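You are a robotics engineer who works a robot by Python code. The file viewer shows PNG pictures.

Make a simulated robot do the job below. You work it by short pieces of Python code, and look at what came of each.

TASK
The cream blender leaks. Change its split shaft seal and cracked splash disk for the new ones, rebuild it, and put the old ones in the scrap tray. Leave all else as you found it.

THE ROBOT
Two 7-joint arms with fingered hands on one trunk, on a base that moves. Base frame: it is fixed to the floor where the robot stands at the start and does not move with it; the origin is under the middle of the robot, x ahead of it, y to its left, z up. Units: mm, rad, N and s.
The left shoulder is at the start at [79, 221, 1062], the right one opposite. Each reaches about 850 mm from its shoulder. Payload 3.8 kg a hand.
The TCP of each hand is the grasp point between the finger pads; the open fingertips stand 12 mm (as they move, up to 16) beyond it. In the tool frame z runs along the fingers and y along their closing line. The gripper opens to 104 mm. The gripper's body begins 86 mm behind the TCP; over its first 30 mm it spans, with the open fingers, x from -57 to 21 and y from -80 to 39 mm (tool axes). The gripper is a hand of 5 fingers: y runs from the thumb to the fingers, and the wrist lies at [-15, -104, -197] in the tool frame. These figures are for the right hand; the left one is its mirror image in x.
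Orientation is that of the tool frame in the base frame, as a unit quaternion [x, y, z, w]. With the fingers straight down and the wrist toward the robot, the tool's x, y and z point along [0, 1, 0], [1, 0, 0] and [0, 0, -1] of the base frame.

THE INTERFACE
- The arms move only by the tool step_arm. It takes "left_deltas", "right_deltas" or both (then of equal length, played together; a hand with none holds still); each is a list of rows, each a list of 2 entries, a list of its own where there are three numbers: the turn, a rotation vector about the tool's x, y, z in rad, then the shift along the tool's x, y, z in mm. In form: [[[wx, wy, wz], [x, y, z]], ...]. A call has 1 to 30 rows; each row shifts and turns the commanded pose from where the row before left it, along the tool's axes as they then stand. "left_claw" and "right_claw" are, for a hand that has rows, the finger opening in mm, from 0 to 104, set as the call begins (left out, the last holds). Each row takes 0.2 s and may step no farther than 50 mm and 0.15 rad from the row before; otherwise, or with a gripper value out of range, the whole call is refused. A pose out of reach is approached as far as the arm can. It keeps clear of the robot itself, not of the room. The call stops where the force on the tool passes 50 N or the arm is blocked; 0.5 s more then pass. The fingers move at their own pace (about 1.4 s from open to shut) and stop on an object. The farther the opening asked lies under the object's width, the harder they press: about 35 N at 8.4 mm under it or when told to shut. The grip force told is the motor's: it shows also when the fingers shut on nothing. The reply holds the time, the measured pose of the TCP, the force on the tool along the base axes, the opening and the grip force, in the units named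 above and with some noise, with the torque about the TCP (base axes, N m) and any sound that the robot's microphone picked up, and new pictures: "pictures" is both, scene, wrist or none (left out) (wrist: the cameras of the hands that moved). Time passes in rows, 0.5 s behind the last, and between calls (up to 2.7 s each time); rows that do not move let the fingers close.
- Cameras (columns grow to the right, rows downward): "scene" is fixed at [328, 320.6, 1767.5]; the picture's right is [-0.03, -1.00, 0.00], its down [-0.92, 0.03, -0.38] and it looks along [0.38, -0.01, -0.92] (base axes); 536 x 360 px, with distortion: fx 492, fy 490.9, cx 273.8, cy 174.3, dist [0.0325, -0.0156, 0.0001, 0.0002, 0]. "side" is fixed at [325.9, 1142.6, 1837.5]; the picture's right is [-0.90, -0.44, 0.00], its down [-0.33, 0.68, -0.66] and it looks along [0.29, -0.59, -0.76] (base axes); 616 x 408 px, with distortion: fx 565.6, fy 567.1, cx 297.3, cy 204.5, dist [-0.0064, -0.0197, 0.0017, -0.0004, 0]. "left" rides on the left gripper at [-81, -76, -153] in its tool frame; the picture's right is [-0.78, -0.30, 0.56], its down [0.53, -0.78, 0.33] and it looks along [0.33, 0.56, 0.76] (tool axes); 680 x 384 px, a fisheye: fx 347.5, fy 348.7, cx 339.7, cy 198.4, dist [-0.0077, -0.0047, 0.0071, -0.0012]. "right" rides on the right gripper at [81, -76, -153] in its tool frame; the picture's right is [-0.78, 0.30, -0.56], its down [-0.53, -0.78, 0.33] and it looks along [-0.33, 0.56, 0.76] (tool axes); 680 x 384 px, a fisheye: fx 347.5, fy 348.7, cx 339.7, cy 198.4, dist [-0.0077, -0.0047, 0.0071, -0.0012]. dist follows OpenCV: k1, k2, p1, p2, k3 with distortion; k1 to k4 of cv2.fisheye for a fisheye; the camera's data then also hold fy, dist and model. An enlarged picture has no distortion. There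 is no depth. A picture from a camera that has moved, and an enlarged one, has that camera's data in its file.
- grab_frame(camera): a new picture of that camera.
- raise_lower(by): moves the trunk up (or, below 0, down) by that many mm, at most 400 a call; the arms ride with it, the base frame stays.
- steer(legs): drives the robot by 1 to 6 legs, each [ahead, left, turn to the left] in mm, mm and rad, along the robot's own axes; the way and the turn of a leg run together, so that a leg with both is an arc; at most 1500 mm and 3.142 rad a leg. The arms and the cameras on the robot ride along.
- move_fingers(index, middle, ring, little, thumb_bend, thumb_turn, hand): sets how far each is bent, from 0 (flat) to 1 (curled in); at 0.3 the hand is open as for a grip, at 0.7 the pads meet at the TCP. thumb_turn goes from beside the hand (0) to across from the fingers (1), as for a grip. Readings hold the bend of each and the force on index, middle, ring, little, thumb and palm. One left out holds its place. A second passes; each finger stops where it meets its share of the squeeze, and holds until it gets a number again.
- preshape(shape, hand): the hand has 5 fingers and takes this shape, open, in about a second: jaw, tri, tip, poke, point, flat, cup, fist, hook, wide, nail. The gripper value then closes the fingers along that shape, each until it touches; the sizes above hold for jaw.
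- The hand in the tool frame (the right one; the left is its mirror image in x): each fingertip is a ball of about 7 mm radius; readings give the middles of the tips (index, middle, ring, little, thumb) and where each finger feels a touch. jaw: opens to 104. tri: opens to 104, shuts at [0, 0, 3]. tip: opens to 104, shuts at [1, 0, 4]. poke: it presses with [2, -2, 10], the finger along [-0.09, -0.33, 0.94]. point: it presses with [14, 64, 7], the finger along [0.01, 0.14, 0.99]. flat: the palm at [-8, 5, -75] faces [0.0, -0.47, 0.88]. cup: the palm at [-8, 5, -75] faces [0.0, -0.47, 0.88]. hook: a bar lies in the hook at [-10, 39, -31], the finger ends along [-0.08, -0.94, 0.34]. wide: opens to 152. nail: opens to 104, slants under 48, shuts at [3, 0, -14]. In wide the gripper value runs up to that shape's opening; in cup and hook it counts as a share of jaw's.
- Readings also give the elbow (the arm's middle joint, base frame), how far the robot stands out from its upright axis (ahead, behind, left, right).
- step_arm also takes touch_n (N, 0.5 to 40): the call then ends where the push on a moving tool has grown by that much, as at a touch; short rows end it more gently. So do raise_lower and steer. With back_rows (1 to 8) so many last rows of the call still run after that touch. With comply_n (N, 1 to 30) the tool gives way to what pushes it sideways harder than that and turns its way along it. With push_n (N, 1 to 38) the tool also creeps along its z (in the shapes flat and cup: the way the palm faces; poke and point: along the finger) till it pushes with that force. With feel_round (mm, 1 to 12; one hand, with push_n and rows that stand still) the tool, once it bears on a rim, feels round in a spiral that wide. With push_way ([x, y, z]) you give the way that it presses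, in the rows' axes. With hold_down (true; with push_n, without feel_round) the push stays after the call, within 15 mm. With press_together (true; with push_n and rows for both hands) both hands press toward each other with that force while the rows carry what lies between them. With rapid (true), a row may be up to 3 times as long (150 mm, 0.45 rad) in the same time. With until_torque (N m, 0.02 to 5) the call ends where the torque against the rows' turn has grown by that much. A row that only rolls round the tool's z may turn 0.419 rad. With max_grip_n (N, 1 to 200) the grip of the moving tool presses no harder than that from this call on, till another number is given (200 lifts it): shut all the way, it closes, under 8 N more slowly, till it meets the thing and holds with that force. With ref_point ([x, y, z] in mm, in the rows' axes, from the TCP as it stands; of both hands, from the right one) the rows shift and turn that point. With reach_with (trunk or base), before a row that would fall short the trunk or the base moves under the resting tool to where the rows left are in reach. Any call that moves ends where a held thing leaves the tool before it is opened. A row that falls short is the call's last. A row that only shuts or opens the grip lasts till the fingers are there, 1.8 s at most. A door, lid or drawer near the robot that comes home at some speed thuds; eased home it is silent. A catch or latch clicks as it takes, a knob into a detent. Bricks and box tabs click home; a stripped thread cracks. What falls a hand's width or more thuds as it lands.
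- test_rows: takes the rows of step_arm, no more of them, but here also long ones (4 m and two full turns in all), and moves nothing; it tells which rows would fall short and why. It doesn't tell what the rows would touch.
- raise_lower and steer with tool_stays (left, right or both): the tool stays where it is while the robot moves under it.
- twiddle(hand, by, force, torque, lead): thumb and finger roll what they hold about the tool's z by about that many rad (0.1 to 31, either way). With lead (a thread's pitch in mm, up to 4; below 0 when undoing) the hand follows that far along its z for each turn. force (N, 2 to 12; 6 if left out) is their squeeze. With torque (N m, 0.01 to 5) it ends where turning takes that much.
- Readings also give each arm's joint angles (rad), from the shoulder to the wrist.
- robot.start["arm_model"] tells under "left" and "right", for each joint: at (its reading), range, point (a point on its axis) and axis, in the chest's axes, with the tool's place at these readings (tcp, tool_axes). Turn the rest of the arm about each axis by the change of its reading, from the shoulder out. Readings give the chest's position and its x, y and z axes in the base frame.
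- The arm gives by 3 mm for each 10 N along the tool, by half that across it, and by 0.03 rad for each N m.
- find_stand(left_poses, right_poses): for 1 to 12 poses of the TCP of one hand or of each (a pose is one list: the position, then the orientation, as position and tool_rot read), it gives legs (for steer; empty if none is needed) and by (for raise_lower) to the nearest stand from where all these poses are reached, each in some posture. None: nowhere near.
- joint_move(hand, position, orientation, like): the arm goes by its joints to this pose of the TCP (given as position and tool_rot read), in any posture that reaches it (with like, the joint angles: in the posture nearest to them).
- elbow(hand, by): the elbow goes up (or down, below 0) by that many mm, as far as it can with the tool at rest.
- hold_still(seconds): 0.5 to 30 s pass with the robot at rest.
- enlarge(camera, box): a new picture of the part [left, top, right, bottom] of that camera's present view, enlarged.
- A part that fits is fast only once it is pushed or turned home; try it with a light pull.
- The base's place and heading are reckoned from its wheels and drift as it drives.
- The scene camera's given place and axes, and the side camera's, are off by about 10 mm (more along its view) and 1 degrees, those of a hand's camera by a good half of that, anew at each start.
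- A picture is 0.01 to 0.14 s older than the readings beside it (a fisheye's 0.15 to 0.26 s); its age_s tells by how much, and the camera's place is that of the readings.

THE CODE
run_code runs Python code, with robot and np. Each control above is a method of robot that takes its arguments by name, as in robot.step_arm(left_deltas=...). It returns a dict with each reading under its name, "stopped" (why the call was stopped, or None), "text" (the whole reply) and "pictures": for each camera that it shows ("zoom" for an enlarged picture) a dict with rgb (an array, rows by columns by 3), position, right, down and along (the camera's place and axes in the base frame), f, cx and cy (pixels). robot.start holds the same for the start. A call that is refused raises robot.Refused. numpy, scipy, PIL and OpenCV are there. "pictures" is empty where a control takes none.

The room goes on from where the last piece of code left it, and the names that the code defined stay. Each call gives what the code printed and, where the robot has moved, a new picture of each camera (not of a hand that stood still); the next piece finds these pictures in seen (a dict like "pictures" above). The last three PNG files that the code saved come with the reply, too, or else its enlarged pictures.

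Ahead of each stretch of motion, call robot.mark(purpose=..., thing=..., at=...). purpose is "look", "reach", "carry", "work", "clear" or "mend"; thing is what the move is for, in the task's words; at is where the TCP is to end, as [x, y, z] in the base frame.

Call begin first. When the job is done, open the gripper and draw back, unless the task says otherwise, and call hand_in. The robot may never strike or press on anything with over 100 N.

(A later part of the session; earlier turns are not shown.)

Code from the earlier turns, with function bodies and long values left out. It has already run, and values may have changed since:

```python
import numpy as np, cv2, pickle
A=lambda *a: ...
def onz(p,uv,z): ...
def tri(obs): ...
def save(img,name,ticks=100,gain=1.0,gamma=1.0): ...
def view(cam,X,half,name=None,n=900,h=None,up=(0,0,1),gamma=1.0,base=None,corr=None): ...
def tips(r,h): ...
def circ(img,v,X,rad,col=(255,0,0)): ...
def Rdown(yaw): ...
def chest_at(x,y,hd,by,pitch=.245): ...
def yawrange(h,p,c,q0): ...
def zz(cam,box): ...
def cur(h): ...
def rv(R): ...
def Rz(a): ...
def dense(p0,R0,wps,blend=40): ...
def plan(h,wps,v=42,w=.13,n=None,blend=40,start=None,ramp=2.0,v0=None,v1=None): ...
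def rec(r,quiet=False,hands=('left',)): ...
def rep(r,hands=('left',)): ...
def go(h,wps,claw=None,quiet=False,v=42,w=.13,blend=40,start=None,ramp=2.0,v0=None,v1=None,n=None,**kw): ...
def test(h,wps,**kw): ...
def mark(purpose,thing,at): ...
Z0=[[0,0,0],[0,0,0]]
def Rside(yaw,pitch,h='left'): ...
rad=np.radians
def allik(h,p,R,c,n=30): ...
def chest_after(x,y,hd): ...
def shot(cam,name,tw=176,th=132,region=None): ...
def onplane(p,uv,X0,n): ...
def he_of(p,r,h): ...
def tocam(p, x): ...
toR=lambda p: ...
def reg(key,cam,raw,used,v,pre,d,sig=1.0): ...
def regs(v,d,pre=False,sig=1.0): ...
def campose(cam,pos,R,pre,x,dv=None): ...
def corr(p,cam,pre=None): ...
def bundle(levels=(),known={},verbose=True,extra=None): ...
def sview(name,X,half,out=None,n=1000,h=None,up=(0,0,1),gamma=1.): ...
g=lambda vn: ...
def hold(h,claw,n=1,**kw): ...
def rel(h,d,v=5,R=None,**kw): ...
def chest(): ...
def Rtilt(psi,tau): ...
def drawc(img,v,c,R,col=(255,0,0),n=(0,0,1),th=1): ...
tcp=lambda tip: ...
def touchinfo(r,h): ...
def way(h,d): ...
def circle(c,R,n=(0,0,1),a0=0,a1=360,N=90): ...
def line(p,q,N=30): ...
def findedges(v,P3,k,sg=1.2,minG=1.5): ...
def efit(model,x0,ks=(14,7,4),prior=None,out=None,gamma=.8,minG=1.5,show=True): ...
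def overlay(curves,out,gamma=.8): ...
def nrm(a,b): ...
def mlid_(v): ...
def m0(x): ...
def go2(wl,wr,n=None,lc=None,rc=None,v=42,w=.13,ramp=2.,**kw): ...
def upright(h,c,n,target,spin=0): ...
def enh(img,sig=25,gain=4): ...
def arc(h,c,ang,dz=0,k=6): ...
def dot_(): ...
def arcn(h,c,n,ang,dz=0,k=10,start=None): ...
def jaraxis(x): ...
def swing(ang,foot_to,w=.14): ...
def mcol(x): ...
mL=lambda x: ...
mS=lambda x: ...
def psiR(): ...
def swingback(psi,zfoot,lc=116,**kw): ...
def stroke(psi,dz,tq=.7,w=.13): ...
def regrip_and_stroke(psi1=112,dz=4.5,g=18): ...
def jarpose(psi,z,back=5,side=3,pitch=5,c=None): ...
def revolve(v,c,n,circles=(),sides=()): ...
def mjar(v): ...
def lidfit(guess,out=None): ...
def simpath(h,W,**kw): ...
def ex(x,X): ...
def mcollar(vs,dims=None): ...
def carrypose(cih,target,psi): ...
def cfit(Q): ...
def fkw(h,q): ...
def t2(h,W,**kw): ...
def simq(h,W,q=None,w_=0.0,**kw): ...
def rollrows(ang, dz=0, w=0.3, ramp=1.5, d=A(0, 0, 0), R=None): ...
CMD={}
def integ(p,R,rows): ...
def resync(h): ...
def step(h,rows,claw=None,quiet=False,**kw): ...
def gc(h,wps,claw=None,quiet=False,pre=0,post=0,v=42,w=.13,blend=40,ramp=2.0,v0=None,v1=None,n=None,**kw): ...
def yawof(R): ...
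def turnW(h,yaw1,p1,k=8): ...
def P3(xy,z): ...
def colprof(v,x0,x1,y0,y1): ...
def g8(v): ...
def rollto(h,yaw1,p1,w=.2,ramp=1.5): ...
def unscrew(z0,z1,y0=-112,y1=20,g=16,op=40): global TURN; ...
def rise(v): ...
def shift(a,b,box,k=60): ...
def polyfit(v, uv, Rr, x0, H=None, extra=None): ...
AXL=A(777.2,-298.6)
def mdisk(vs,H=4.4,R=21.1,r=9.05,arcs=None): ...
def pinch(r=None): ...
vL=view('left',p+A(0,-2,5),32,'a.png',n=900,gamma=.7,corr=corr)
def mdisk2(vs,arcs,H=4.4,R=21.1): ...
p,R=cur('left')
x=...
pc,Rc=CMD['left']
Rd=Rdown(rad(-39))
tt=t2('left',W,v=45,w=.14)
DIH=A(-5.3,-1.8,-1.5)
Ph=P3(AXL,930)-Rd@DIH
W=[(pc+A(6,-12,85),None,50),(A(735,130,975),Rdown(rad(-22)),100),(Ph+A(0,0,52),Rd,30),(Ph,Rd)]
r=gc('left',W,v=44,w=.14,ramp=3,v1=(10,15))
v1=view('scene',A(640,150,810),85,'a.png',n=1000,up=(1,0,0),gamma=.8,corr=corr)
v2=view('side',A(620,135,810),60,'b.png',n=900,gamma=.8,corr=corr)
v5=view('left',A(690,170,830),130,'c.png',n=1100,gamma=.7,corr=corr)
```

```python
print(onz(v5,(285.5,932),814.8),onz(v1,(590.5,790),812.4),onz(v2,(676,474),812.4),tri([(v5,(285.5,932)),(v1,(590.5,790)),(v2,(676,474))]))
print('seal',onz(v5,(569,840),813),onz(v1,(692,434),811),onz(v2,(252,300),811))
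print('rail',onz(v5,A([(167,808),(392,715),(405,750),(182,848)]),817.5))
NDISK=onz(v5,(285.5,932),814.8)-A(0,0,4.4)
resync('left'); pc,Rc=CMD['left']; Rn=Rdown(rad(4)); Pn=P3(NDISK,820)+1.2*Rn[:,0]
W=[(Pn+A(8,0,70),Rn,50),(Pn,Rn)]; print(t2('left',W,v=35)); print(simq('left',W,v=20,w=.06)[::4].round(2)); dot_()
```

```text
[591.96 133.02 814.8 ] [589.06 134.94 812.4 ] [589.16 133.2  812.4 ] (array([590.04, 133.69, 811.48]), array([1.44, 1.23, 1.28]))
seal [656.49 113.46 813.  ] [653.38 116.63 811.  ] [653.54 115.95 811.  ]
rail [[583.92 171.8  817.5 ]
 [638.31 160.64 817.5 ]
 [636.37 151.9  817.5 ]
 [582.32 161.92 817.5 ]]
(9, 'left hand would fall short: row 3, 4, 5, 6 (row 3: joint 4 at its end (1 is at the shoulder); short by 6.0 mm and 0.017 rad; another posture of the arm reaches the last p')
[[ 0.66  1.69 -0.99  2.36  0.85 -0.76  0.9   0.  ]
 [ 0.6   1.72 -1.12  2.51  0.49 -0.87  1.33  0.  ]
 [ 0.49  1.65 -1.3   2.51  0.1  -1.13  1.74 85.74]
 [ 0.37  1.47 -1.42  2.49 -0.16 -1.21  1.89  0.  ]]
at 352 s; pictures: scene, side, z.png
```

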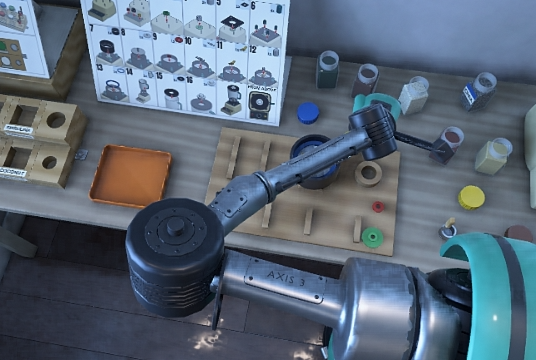

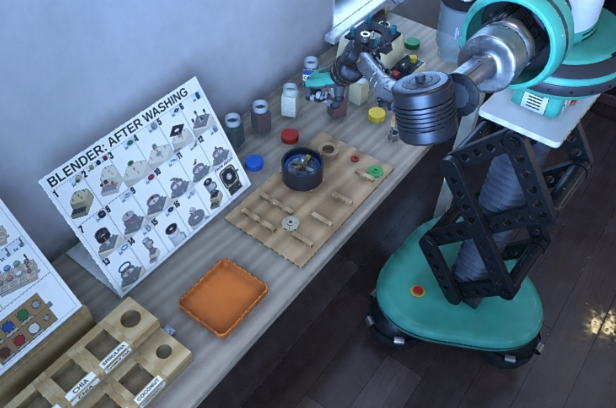

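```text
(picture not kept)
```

```python
Rn=Rdown(rad(-40)); Pn=P3(NDISK,822)+1.2*Rn[:,0]
W=[(A(650,130,885),Rn,40),(Pn+A(2,0,14),Rn,12),(Pn,Rn)]; print(t2('left',W+[(Pn-A(0,0,22),Rn)],v=30)); print(simq('left',W,v=20,w=.06)[::2].round(2)); dot_()
```

```text
(10, 'every row is in reach')
[[ 0.66  1.69 -0.99  2.36  0.85 -0.76  0.9   0.  ]
 [ 0.63  1.71 -1.03  2.38  0.8  -0.7   0.89  0.  ]
 [ 0.58  1.73 -1.11  2.4   0.67 -0.59  0.89  0.  ]
 [ 0.53  1.73 -1.19  2.4   0.53 -0.49  0.9   0.  ]
 [ 0.51  1.72 -1.29  2.4   0.33 -0.43  0.98  0.  ]
 [ 0.51  1.7  -1.43  2.4   0.03 -0.44  1.2   0.  ]
 [ 0.5   1.65 -1.52  2.37 -0.2  -0.46  1.36  0.  ]]
at 352 s; pictures: scene, side, z.png
```

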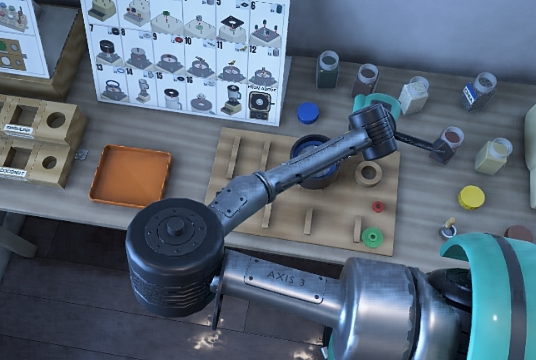

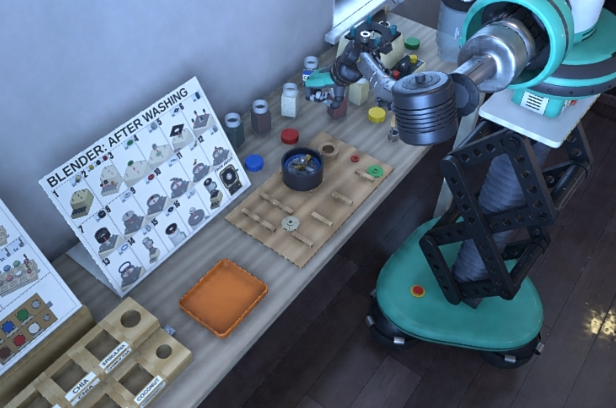

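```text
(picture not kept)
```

```python
mark('mend','new splash disk',Pn-A(0,0,20))
r=gc('left',W,claw=47.5,v=30,v1=(7,8),post=1); print(r['left_fingertips'],r['left_joint angles']); print(pinch(),CMD['left'][0])
vL=view('left',NDISK+A(0,0,6),48,n=1100,gamma=.7,corr=corr)
x=efit(mdisk([vL],arcs=[(-170,-70)]),NDISK,ks=(14,7,3),prior=[100,100,1])
im=g8(vL).copy(); drawc(im,vL,x,21.1); drawc(im,vL,x+A(0,0,4.4),9.05)
for t in tips(r,'left')[[0,4]]: circ(im,vL,t,7)
save(im,'a.png')
vD=view('side',NDISK+A(0,0,6),60,'b.png',n=900,gamma=.7,corr=corr)
```

```text
L t354 p [592.5 134.5 820.4] yaw -39.8 z [-0.001, 0.002, -1.0] F [-0.1, -0.2, -0.5] T [-0.01, 0.01, -0.01] w 48.4 g 0.0 ff [0.0, 0.0, 0.0, 0.0, 0.1, 0.0]
[[-0.9, 31.3, -14.7], [9.4, -3.6, -47.1], [24.5, -6.8, -55.2], [36.3, -8.6, -62.0], [0.3, -30.8, -14.0]] [0.464, 1.634, -1.51, 2.353, -0.239, -0.464, 1.391]
[592.51 134.08 834.75] [592.73 133.93 822.  ]
fit [585.63 134.73 819.27] n 61 med 0.94 inl 0.80
at 354 s; pictures: scene, left, side, a.png, b.png
```

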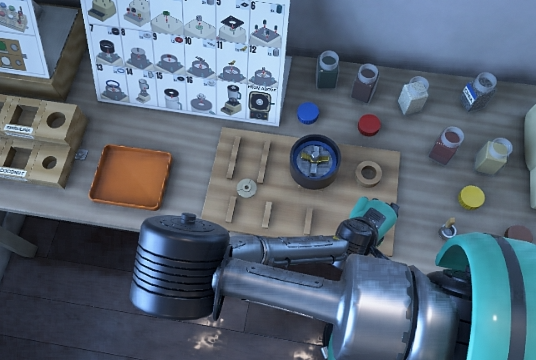

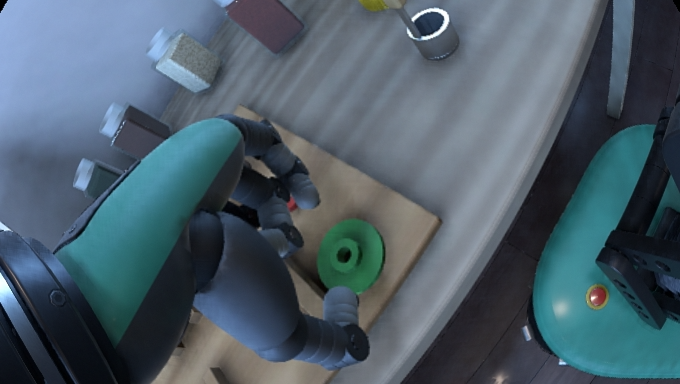

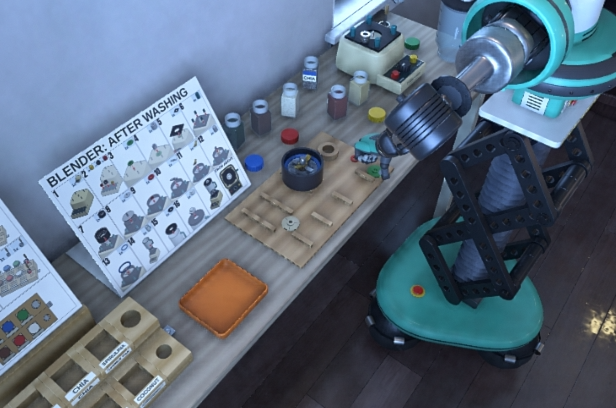

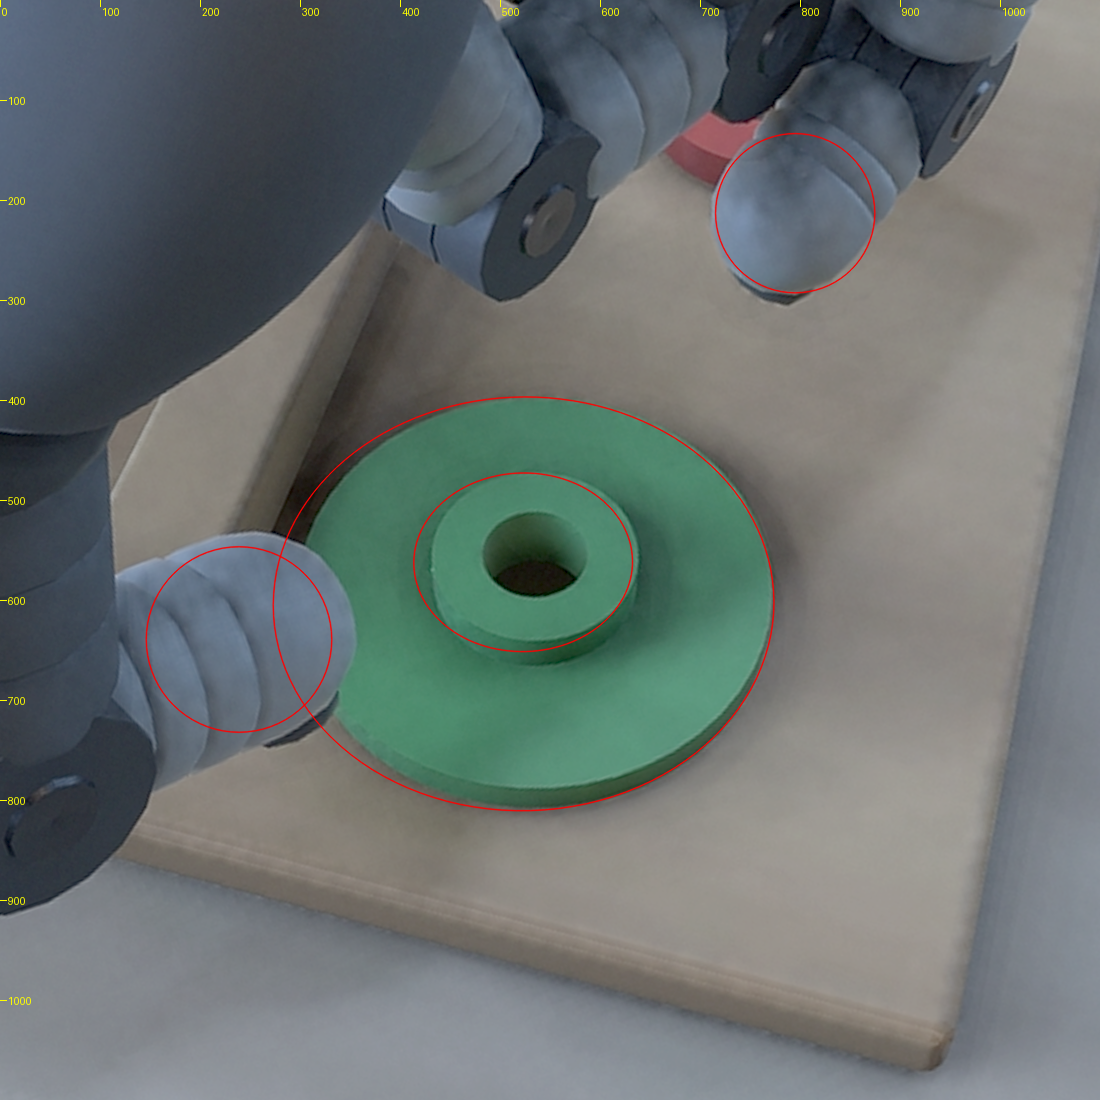

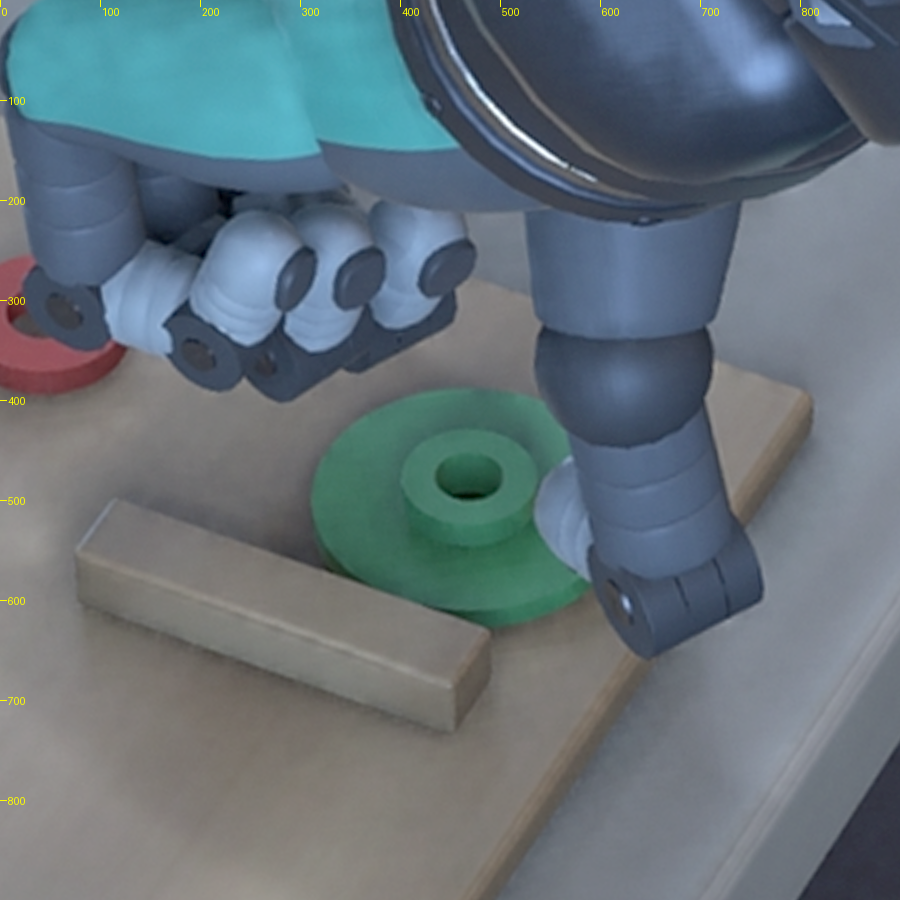

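```python
def fitdisk(v,x0,far,near,out=None,pz=3,ks=(8,4,3),tilt=False):
    def m(x):
        n=nrm(x[3],x[4])
        return [(v,circle(x[:3]+n*4.4,4.6,n,N=50))]+[(v,circle(x[:3],21.1,n,a0=a,a1=b,N=int(abs(b-a)/3)+3)) for a,b in far]+[(v,circle(x[:3]-n*3.5,21.1,n,a0=a,a1=b,N=int(abs(b-a)/3)+3)) for a,b in near]
    return efit(m,np.r_[x0,0,0],ks=ks,prior=[100,100,pz,.1 if tilt else 1e-4,.1 if tilt else 1e-4],out=out)
x0=onz(vL,(535,554),814.8)-A(0,0,4.4); print(x0)
x=fitdisk(vL,x0,[(-80,60)],[(-200,-110)],'a.png',pz=30)
p,R=cur('left')
for z in (808,809.5,811): c=onz(vL,(535,554),z+4.4); print(z,c,R.T@(c-p))
```

```text
[592.51 134.34 810.4 ]
fit [592.16 134.36 811.28  -0.    -0.  ] n 137 med 0.39 inl 0.85
808 [594.21 134.5  812.4 ] [1.09 1.33 8.  ]
809.5 [593.15 134.4  813.9 ] [0.33 0.57 6.5 ]
811 [592.08 134.3  815.4 ] [-0.42 -0.18  5.  ]
at 354 s; pictures: a.png
```

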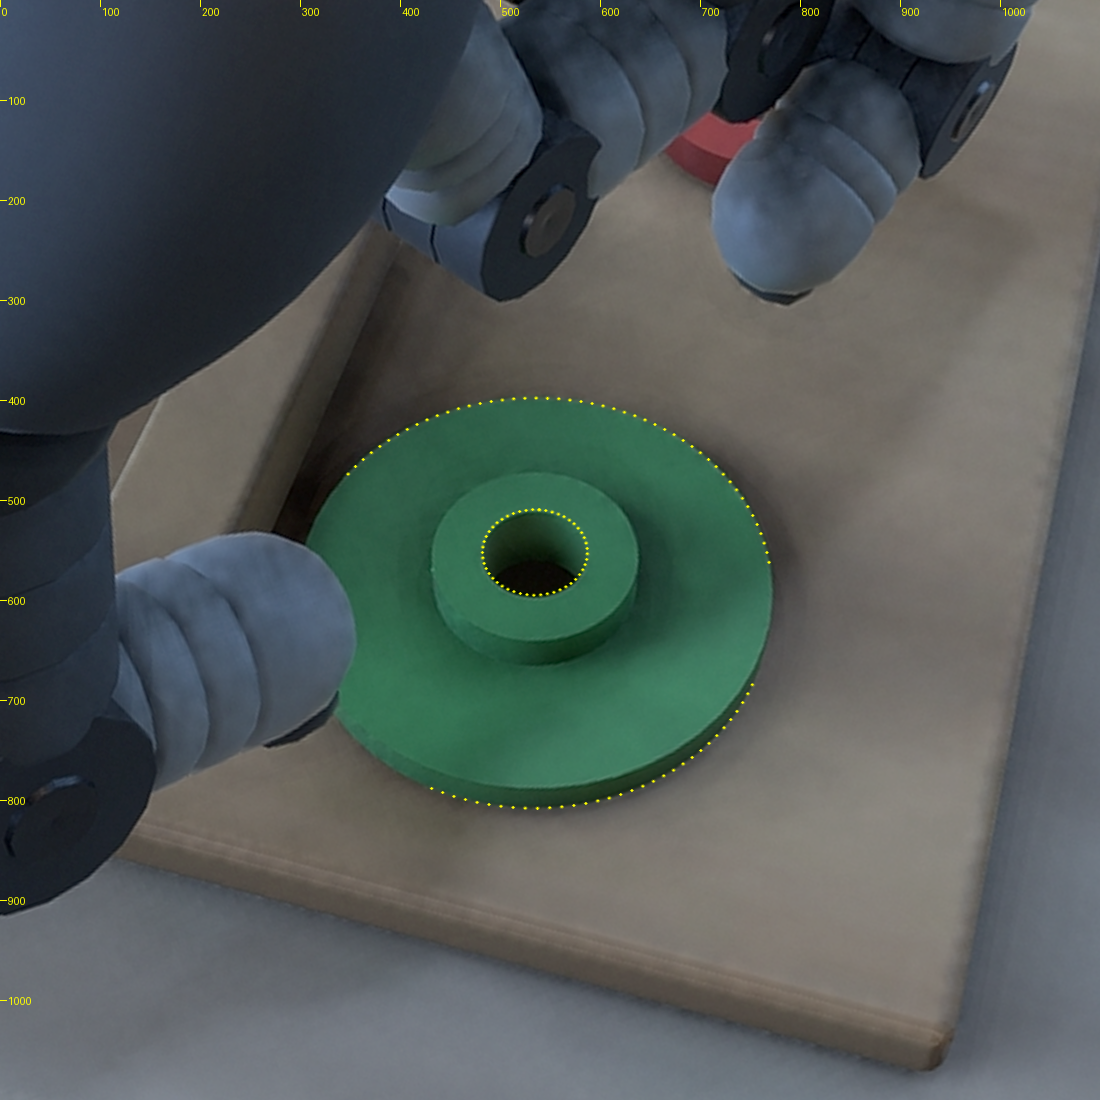

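```python
pc,Rc=CMD['left']
r=gc('left',[(pc+A(.2,.2,-12),None,1.5),(pc+A(.2,.2,-27),None)],v=4,v1=(1.6,13),ramp=1,touch_n=2); touchinfo(r,'left'); print(pinch(),r['left_fingertips'])
vL=view('left',NDISK,44,n=1100,gamma=.7,corr=corr)
x=fitdisk(vL,A(592.3,134.4,811),[(-20,60)],[(-185,-100)],'a.png',pz=1,ks=(14,6,3)); p,R=cur('left'); print(R.T@(x[:3]-p))
vD=view('side',NDISK+A(0,0,6),60,'b.png',n=900,gamma=.7,corr=corr)
```

```text
L t356 p [593.9 134.2 803. ] yaw -39.8 z [-0.002, 0.004, -1.0] F [0.6, 1.1, 1.2] T [-0.01, 0.02, 0.02] w 48.0 g 0.0 ff [0.0, 0.0, 0.1, 0.0, 1.1, 0.0]
   stopped: stopped in row 9 (left hand): the force on the tool changed by as much as was asked; the commanded pose now lies on the row's line, as far along as the tool got []
   finger 4 tip [568.68 154.3  817.52] contact [576.01 153.15 809.3 ] dir [ 0.66 -0.1  -0.74]
[593.03 133.85 817.55] [[-0.9, 31.3, -14.7], [9.4, -3.6, -47.1], [24.5, -6.8, -55.2], [36.3, -8.6, -62.0], [-0.7, -32.3, -14.4]]
fit [592.75 134.78 811.04  -0.    -0.  ] n 110 med 0.46 inl 0.86
[-0.27 -1.28 -8.03]
at 356 s; pictures: scene, left, side, a.png, b.png
```

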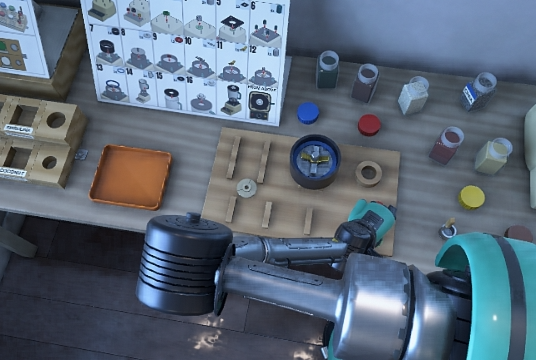

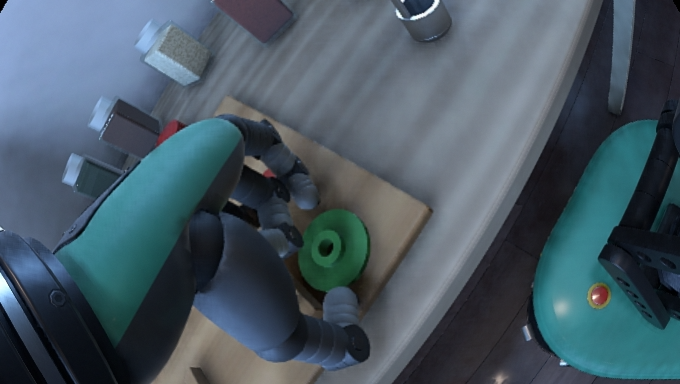

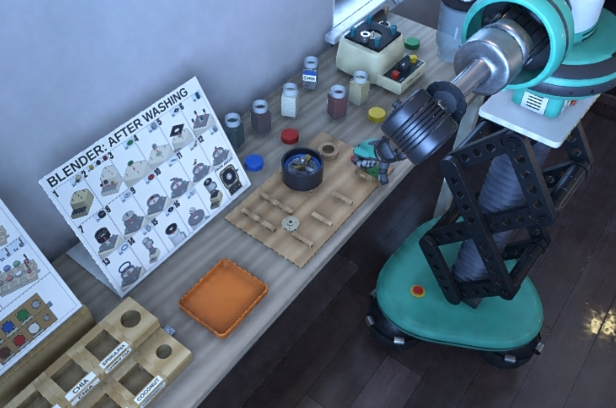

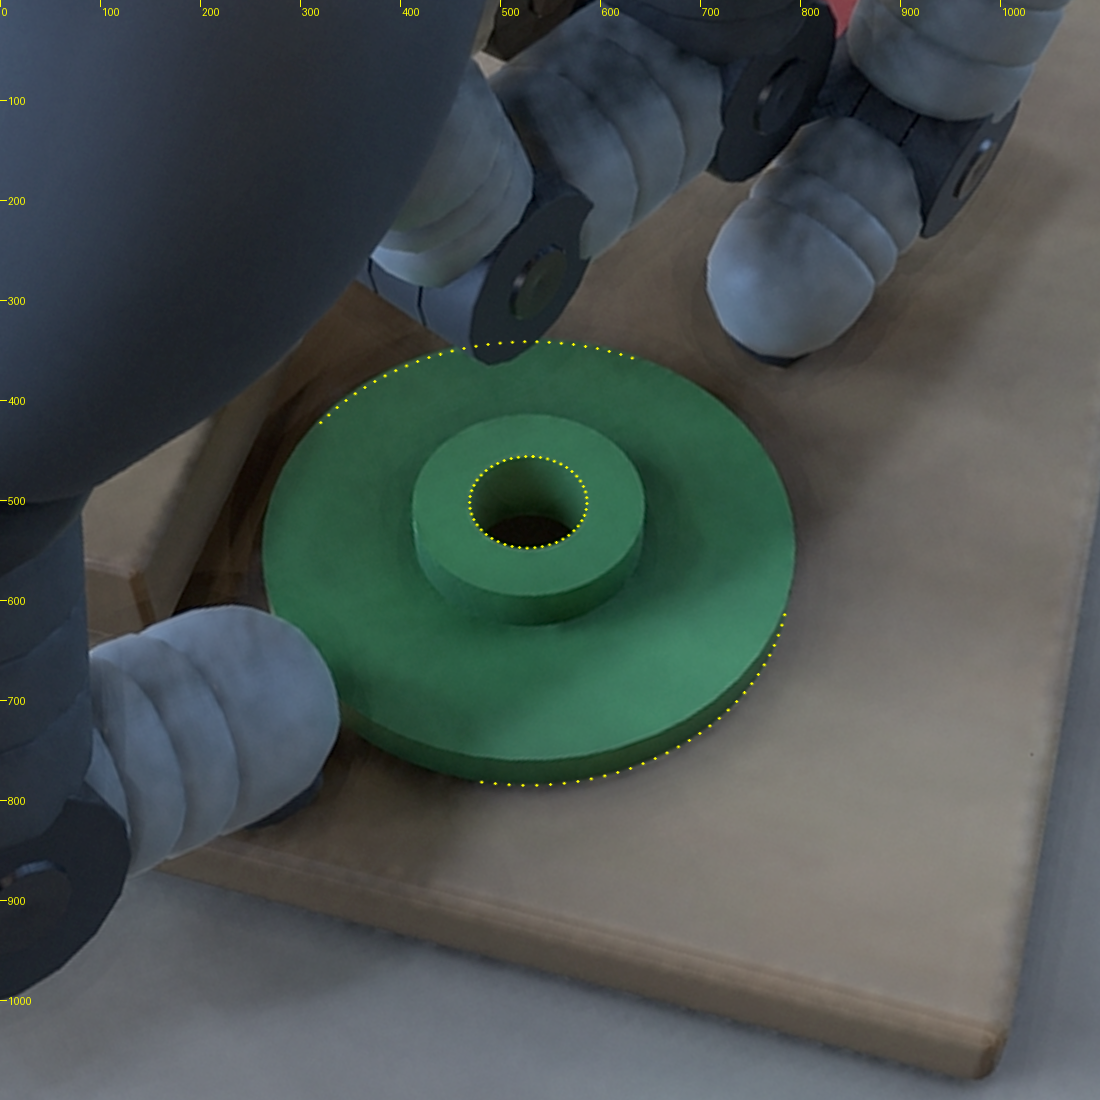

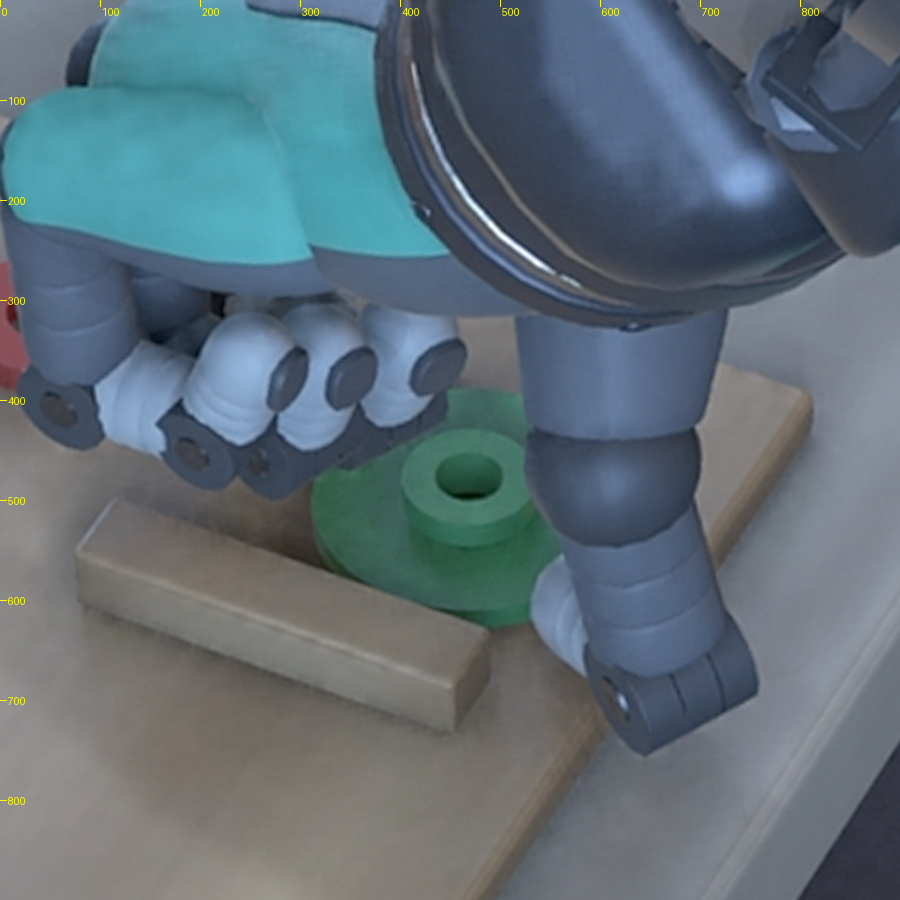

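```python
r=step('left',[Z0]*4,push_n=3.5); touchinfo(r,'left')
r=step('left',[Z0]*3,claw=0,push_n=3,max_grip_n=5); touchinfo(r,'left')
r=step('left',[[[0,0,0],[0,0,-d]] for d in (3,6,6,2)]); touchinfo(r,'left'); print(r['left_fingertips'],r['left_touch'])
p,R=cur('left')
vL=view('left',p+A(0,0,8),40,'a.png',n=1100,gamma=.7,corr=corr)
vD=view('side',p+A(0,0,8),50,'b.png',n=900,gamma=.7,corr=corr)
```

```text
L t357 p [593.8 133.9 802.6] yaw -39.8 z [-0.002, 0.004, -1.0] F [-0.2, -0.1, 4.3] T [0.04, 0.04, -0.02] w 47.0 g 0.1 ff [0.7, 0.1, 0.0, 0.0, 3.4, 0.0]
   finger 0 tip [617.28 113.1  817.18] contact [612.57 113.28 808.49] dir [-0.48  0.02 -0.88]
   finger 4 tip [569.51 153.09 817.41] contact [574.94 152.62 808.6 ] dir [ 0.52 -0.05 -0.85]
L t359 p [594.2 133.9 802.2] yaw -39.8 z [-0.001, 0.002, -1.0] F [-0.5, -0.3, 3.2] T [-0.02, 0.01, -0.03] w 34.3 g 5.0 ff [5.2, 0.0, 0.0, 0.0, 3.9, 0.0]
   finger 0 tip [611.55 117.19 816.36] contact [608.01 120.93 810.96] dir [-0.47  0.5  -0.72]
   finger 4 tip [573.49 148.69 817.64] contact [577.78 145.25 812.93] dir [ 0.59 -0.48 -0.65]
L t360 p [592.9 134.5 818.3] yaw -39.8 z [-0.001, 0.002, -1.0] F [0.7, 0.5, -0.4] T [0.0, 0.01, 0.02] w 32.9 g 4.5 ff [4.5, 0.0, 0.1, 0.1, 4.7, 0.0]
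   finger 0 tip [609.38 118.   831.46] contact [608.66 123.55 826.87] dir [-0.1   0.77 -0.63]
   finger 4 tip [571.54 149.44 833.85] contact [578.77 147.98 825.74] dir [ 0.66 -0.13 -0.74]
[[-2.1, 23.2, -13.2], [9.1, -3.1, -56.9], [24.7, -4.8, -64.6], [37.3, -6.1, -68.8], [-2.2, -26.0, -15.5]] [[1.7, 19.1, -8.6], None, None, None, [1.3, -19.5, -7.4]]
at 360 s; pictures: scene, left, side, a.png, b.png
```

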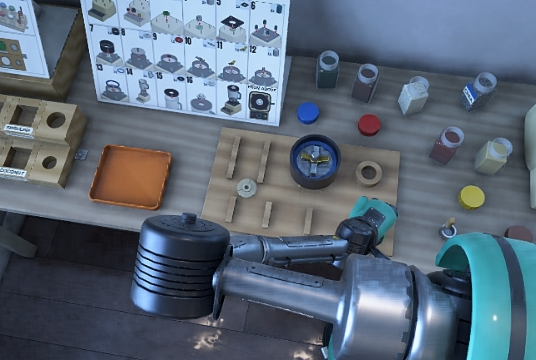

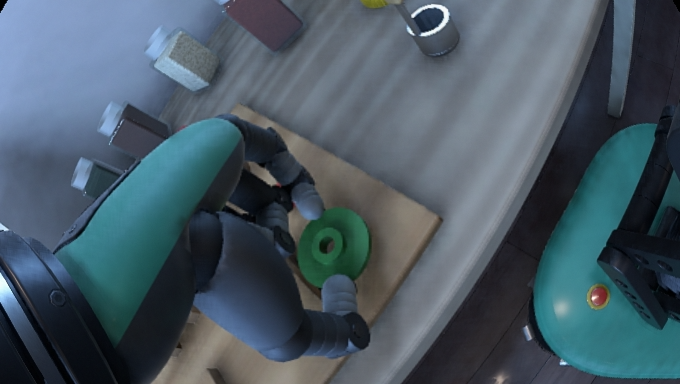

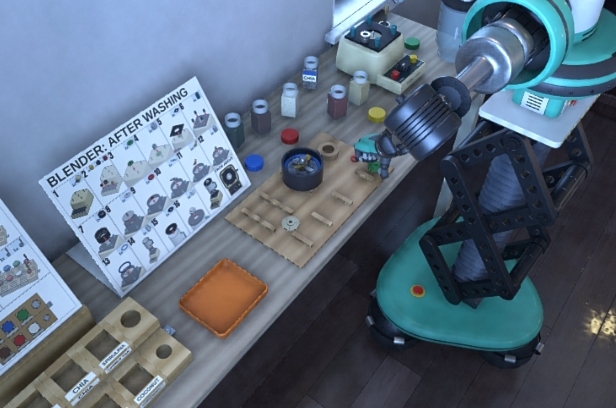

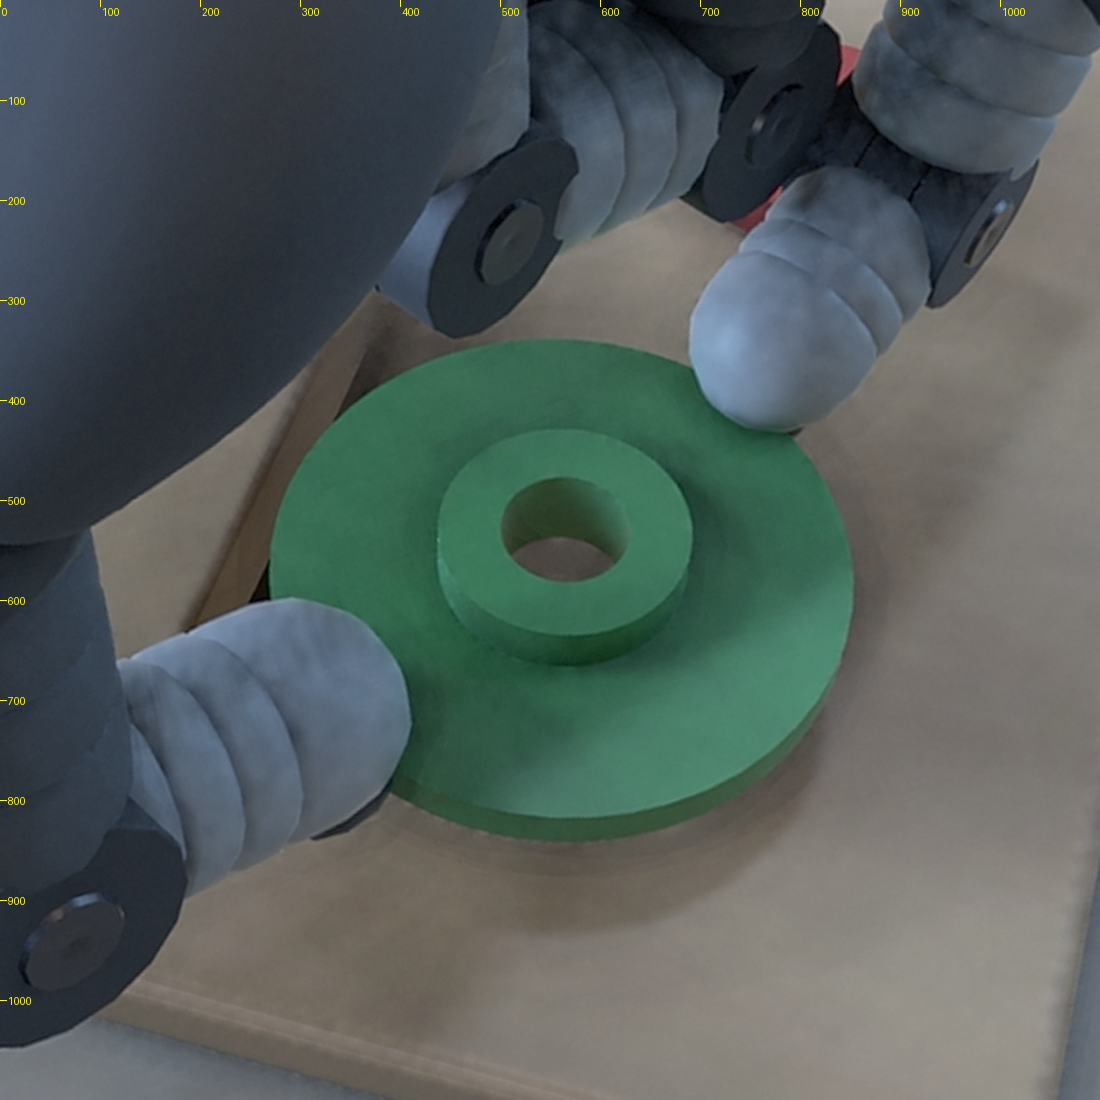

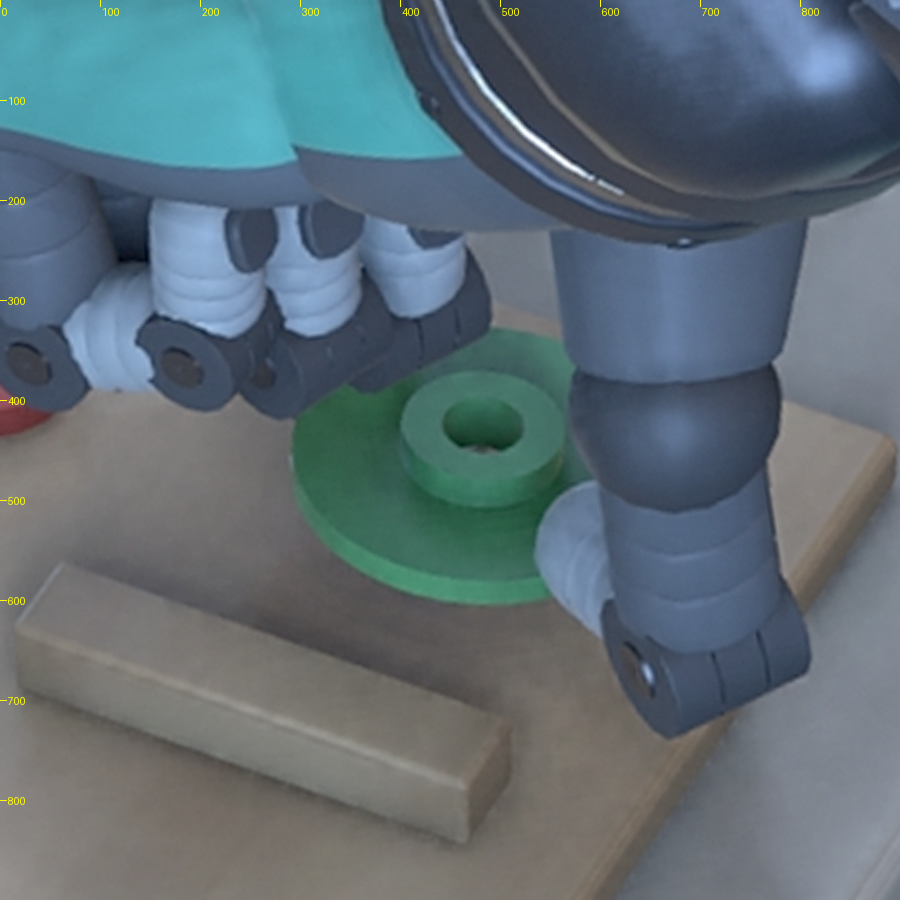

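```python
p,R=cur('left')
x=fitdisk(vL,onz(vL,(565,529),p[2]+12.7)-A(0,0,4.4),[(10,90)],[(-185,-85)],pz=3,ks=(10,5,3),tilt=True); print(R.T@(x[:3]-p),np.degrees(x[3:]))
r=rec(robot.hold_still(seconds=2)); print(r['left_fingertips'],r['left_touch'])
p,R=cur('left'); vL=view('left',p+A(0,0,8),40,n=1100,gamma=.7,corr=corr)
x=fitdisk(vL,x[:3],[(10,90)],[(-185,-85)],'a.png',pz=3,ks=(10,5,3),tilt=True); print(R.T@(x[:3]-p),np.degrees(x[3:]))
```

```text
fit [592.66 133.66 825.08  -0.05  -0.07] n 117 med 0.40 inl 0.91
[-0.79  0.34 -6.78] [-2.86 -3.84]
L t362 p [593.1 134.5 818. ] yaw -39.8 z [-0.001, 0.002, -1.0] F [0.1, -0.5, -0.9] T [0.02, 0.0, 0.01] w 32.9 g 5.1 ff [4.6, 0.0, 0.0, 0.0, 4.7, 0.0]
[[-2.1, 23.2, -13.2], [9.1, -3.1, -56.9], [24.7, -4.8, -64.6], [37.3, -6.1, -68.8], [-2.2, -26.0, -15.5]] [[0.5, 18.9, -8.1], None, None, None, [0.9, -20.3, -7.0]]
fit [593.08 133.79 824.44  -0.06  -0.07] n 116 med 0.36 inl 0.91
[-0.55  0.43 -6.44] [-3.19 -4.04]
at 362 s; pictures: scene, side, a.png
```

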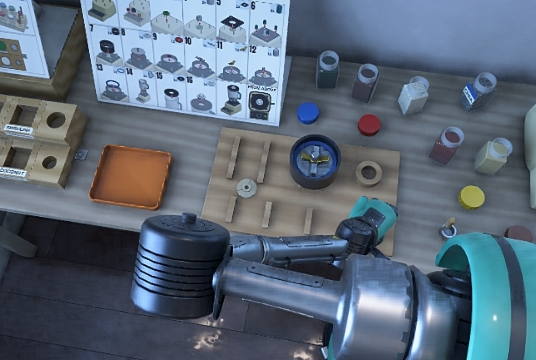

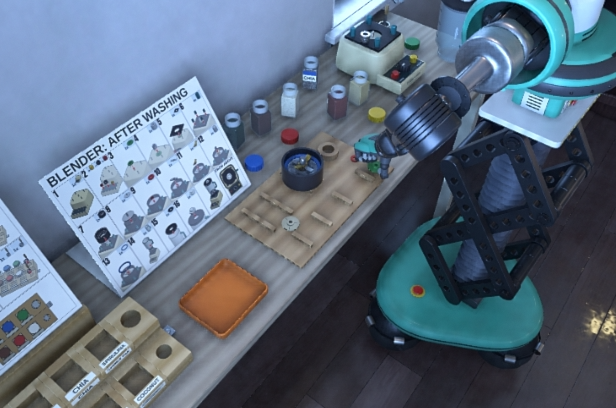

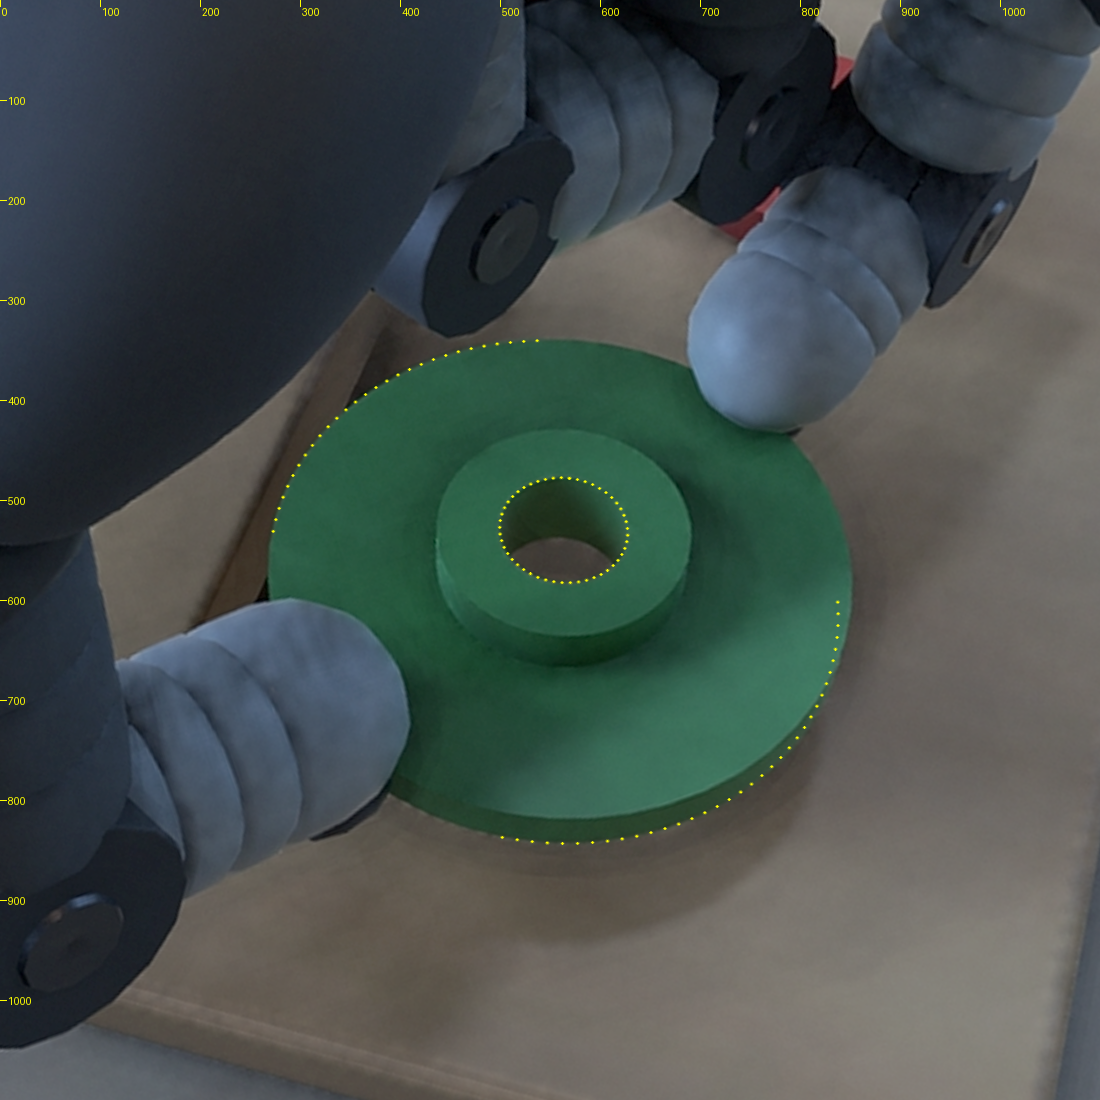

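```python
DIH=A(-0.9,-0.2,-4.0); pc,Rc=CMD['left']; Rd=Rdown(rad(-32)); Ph=P3(AXL,929)-Rd@DIH
W=[(pc+A(8,0,25),None,15),(A(670,95,925),None,50),(A(715,-90,972),Rdown(rad(-36)),80),(Ph+A(-3,0,46),Rd,30),(Ph,Rd)]
tt=t2('left',W,v=32); print(tt)
if 'every' in tt[1]:
    mark('carry','new splash disk',Ph-A(0,0,17))
    r=gc('left',W,v=32,ramp=4,v1=(9,15)); print(r['left_joint angles'],r['left_fingertips']); touchinfo(r,'left')
    if not r['stopped']:
        vR=view('right',P3(AXL,922),36,'a.png',n=1000,gamma=.6,corr=corr)
        vL=view('left',P3(AXL,925),36,'b.png',n=1000,gamma=.6,corr=corr)
```

```text
(21, 'every row is in reach')
L t367 p [ 778.9 -297.8  925. ] yaw -31.7 z [0.001, -0.002, -1.0] F [-0.1, -0.1, 0.8] T [0.01, -0.03, -0.03] w 32.9 g 5.3 ff [4.3, 0.0, 0.0, 0.0, 4.3, 0.0]
[1.005, 0.098, -1.232, 1.377, 0.436, -1.244, 0.883] [[-2.1, 23.2, -13.2], [9.1, -3.1, -56.9], [24.7, -4.8, -64.6], [37.3, -6.1, -68.8], [-2.2, -26.0, -15.5]]
   finger 0 tip [ 797.51 -311.77  938.24] contact [ 796.63 -305.23  933.03] dir [-0.11  0.78 -0.62]
   finger 4 tip [ 755.62 -285.96  940.46] contact [ 762.78 -285.82  931.86] dir [ 0.64  0.01 -0.77]
at 367 s; pictures: scene, left, side, a.png, b.png
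```

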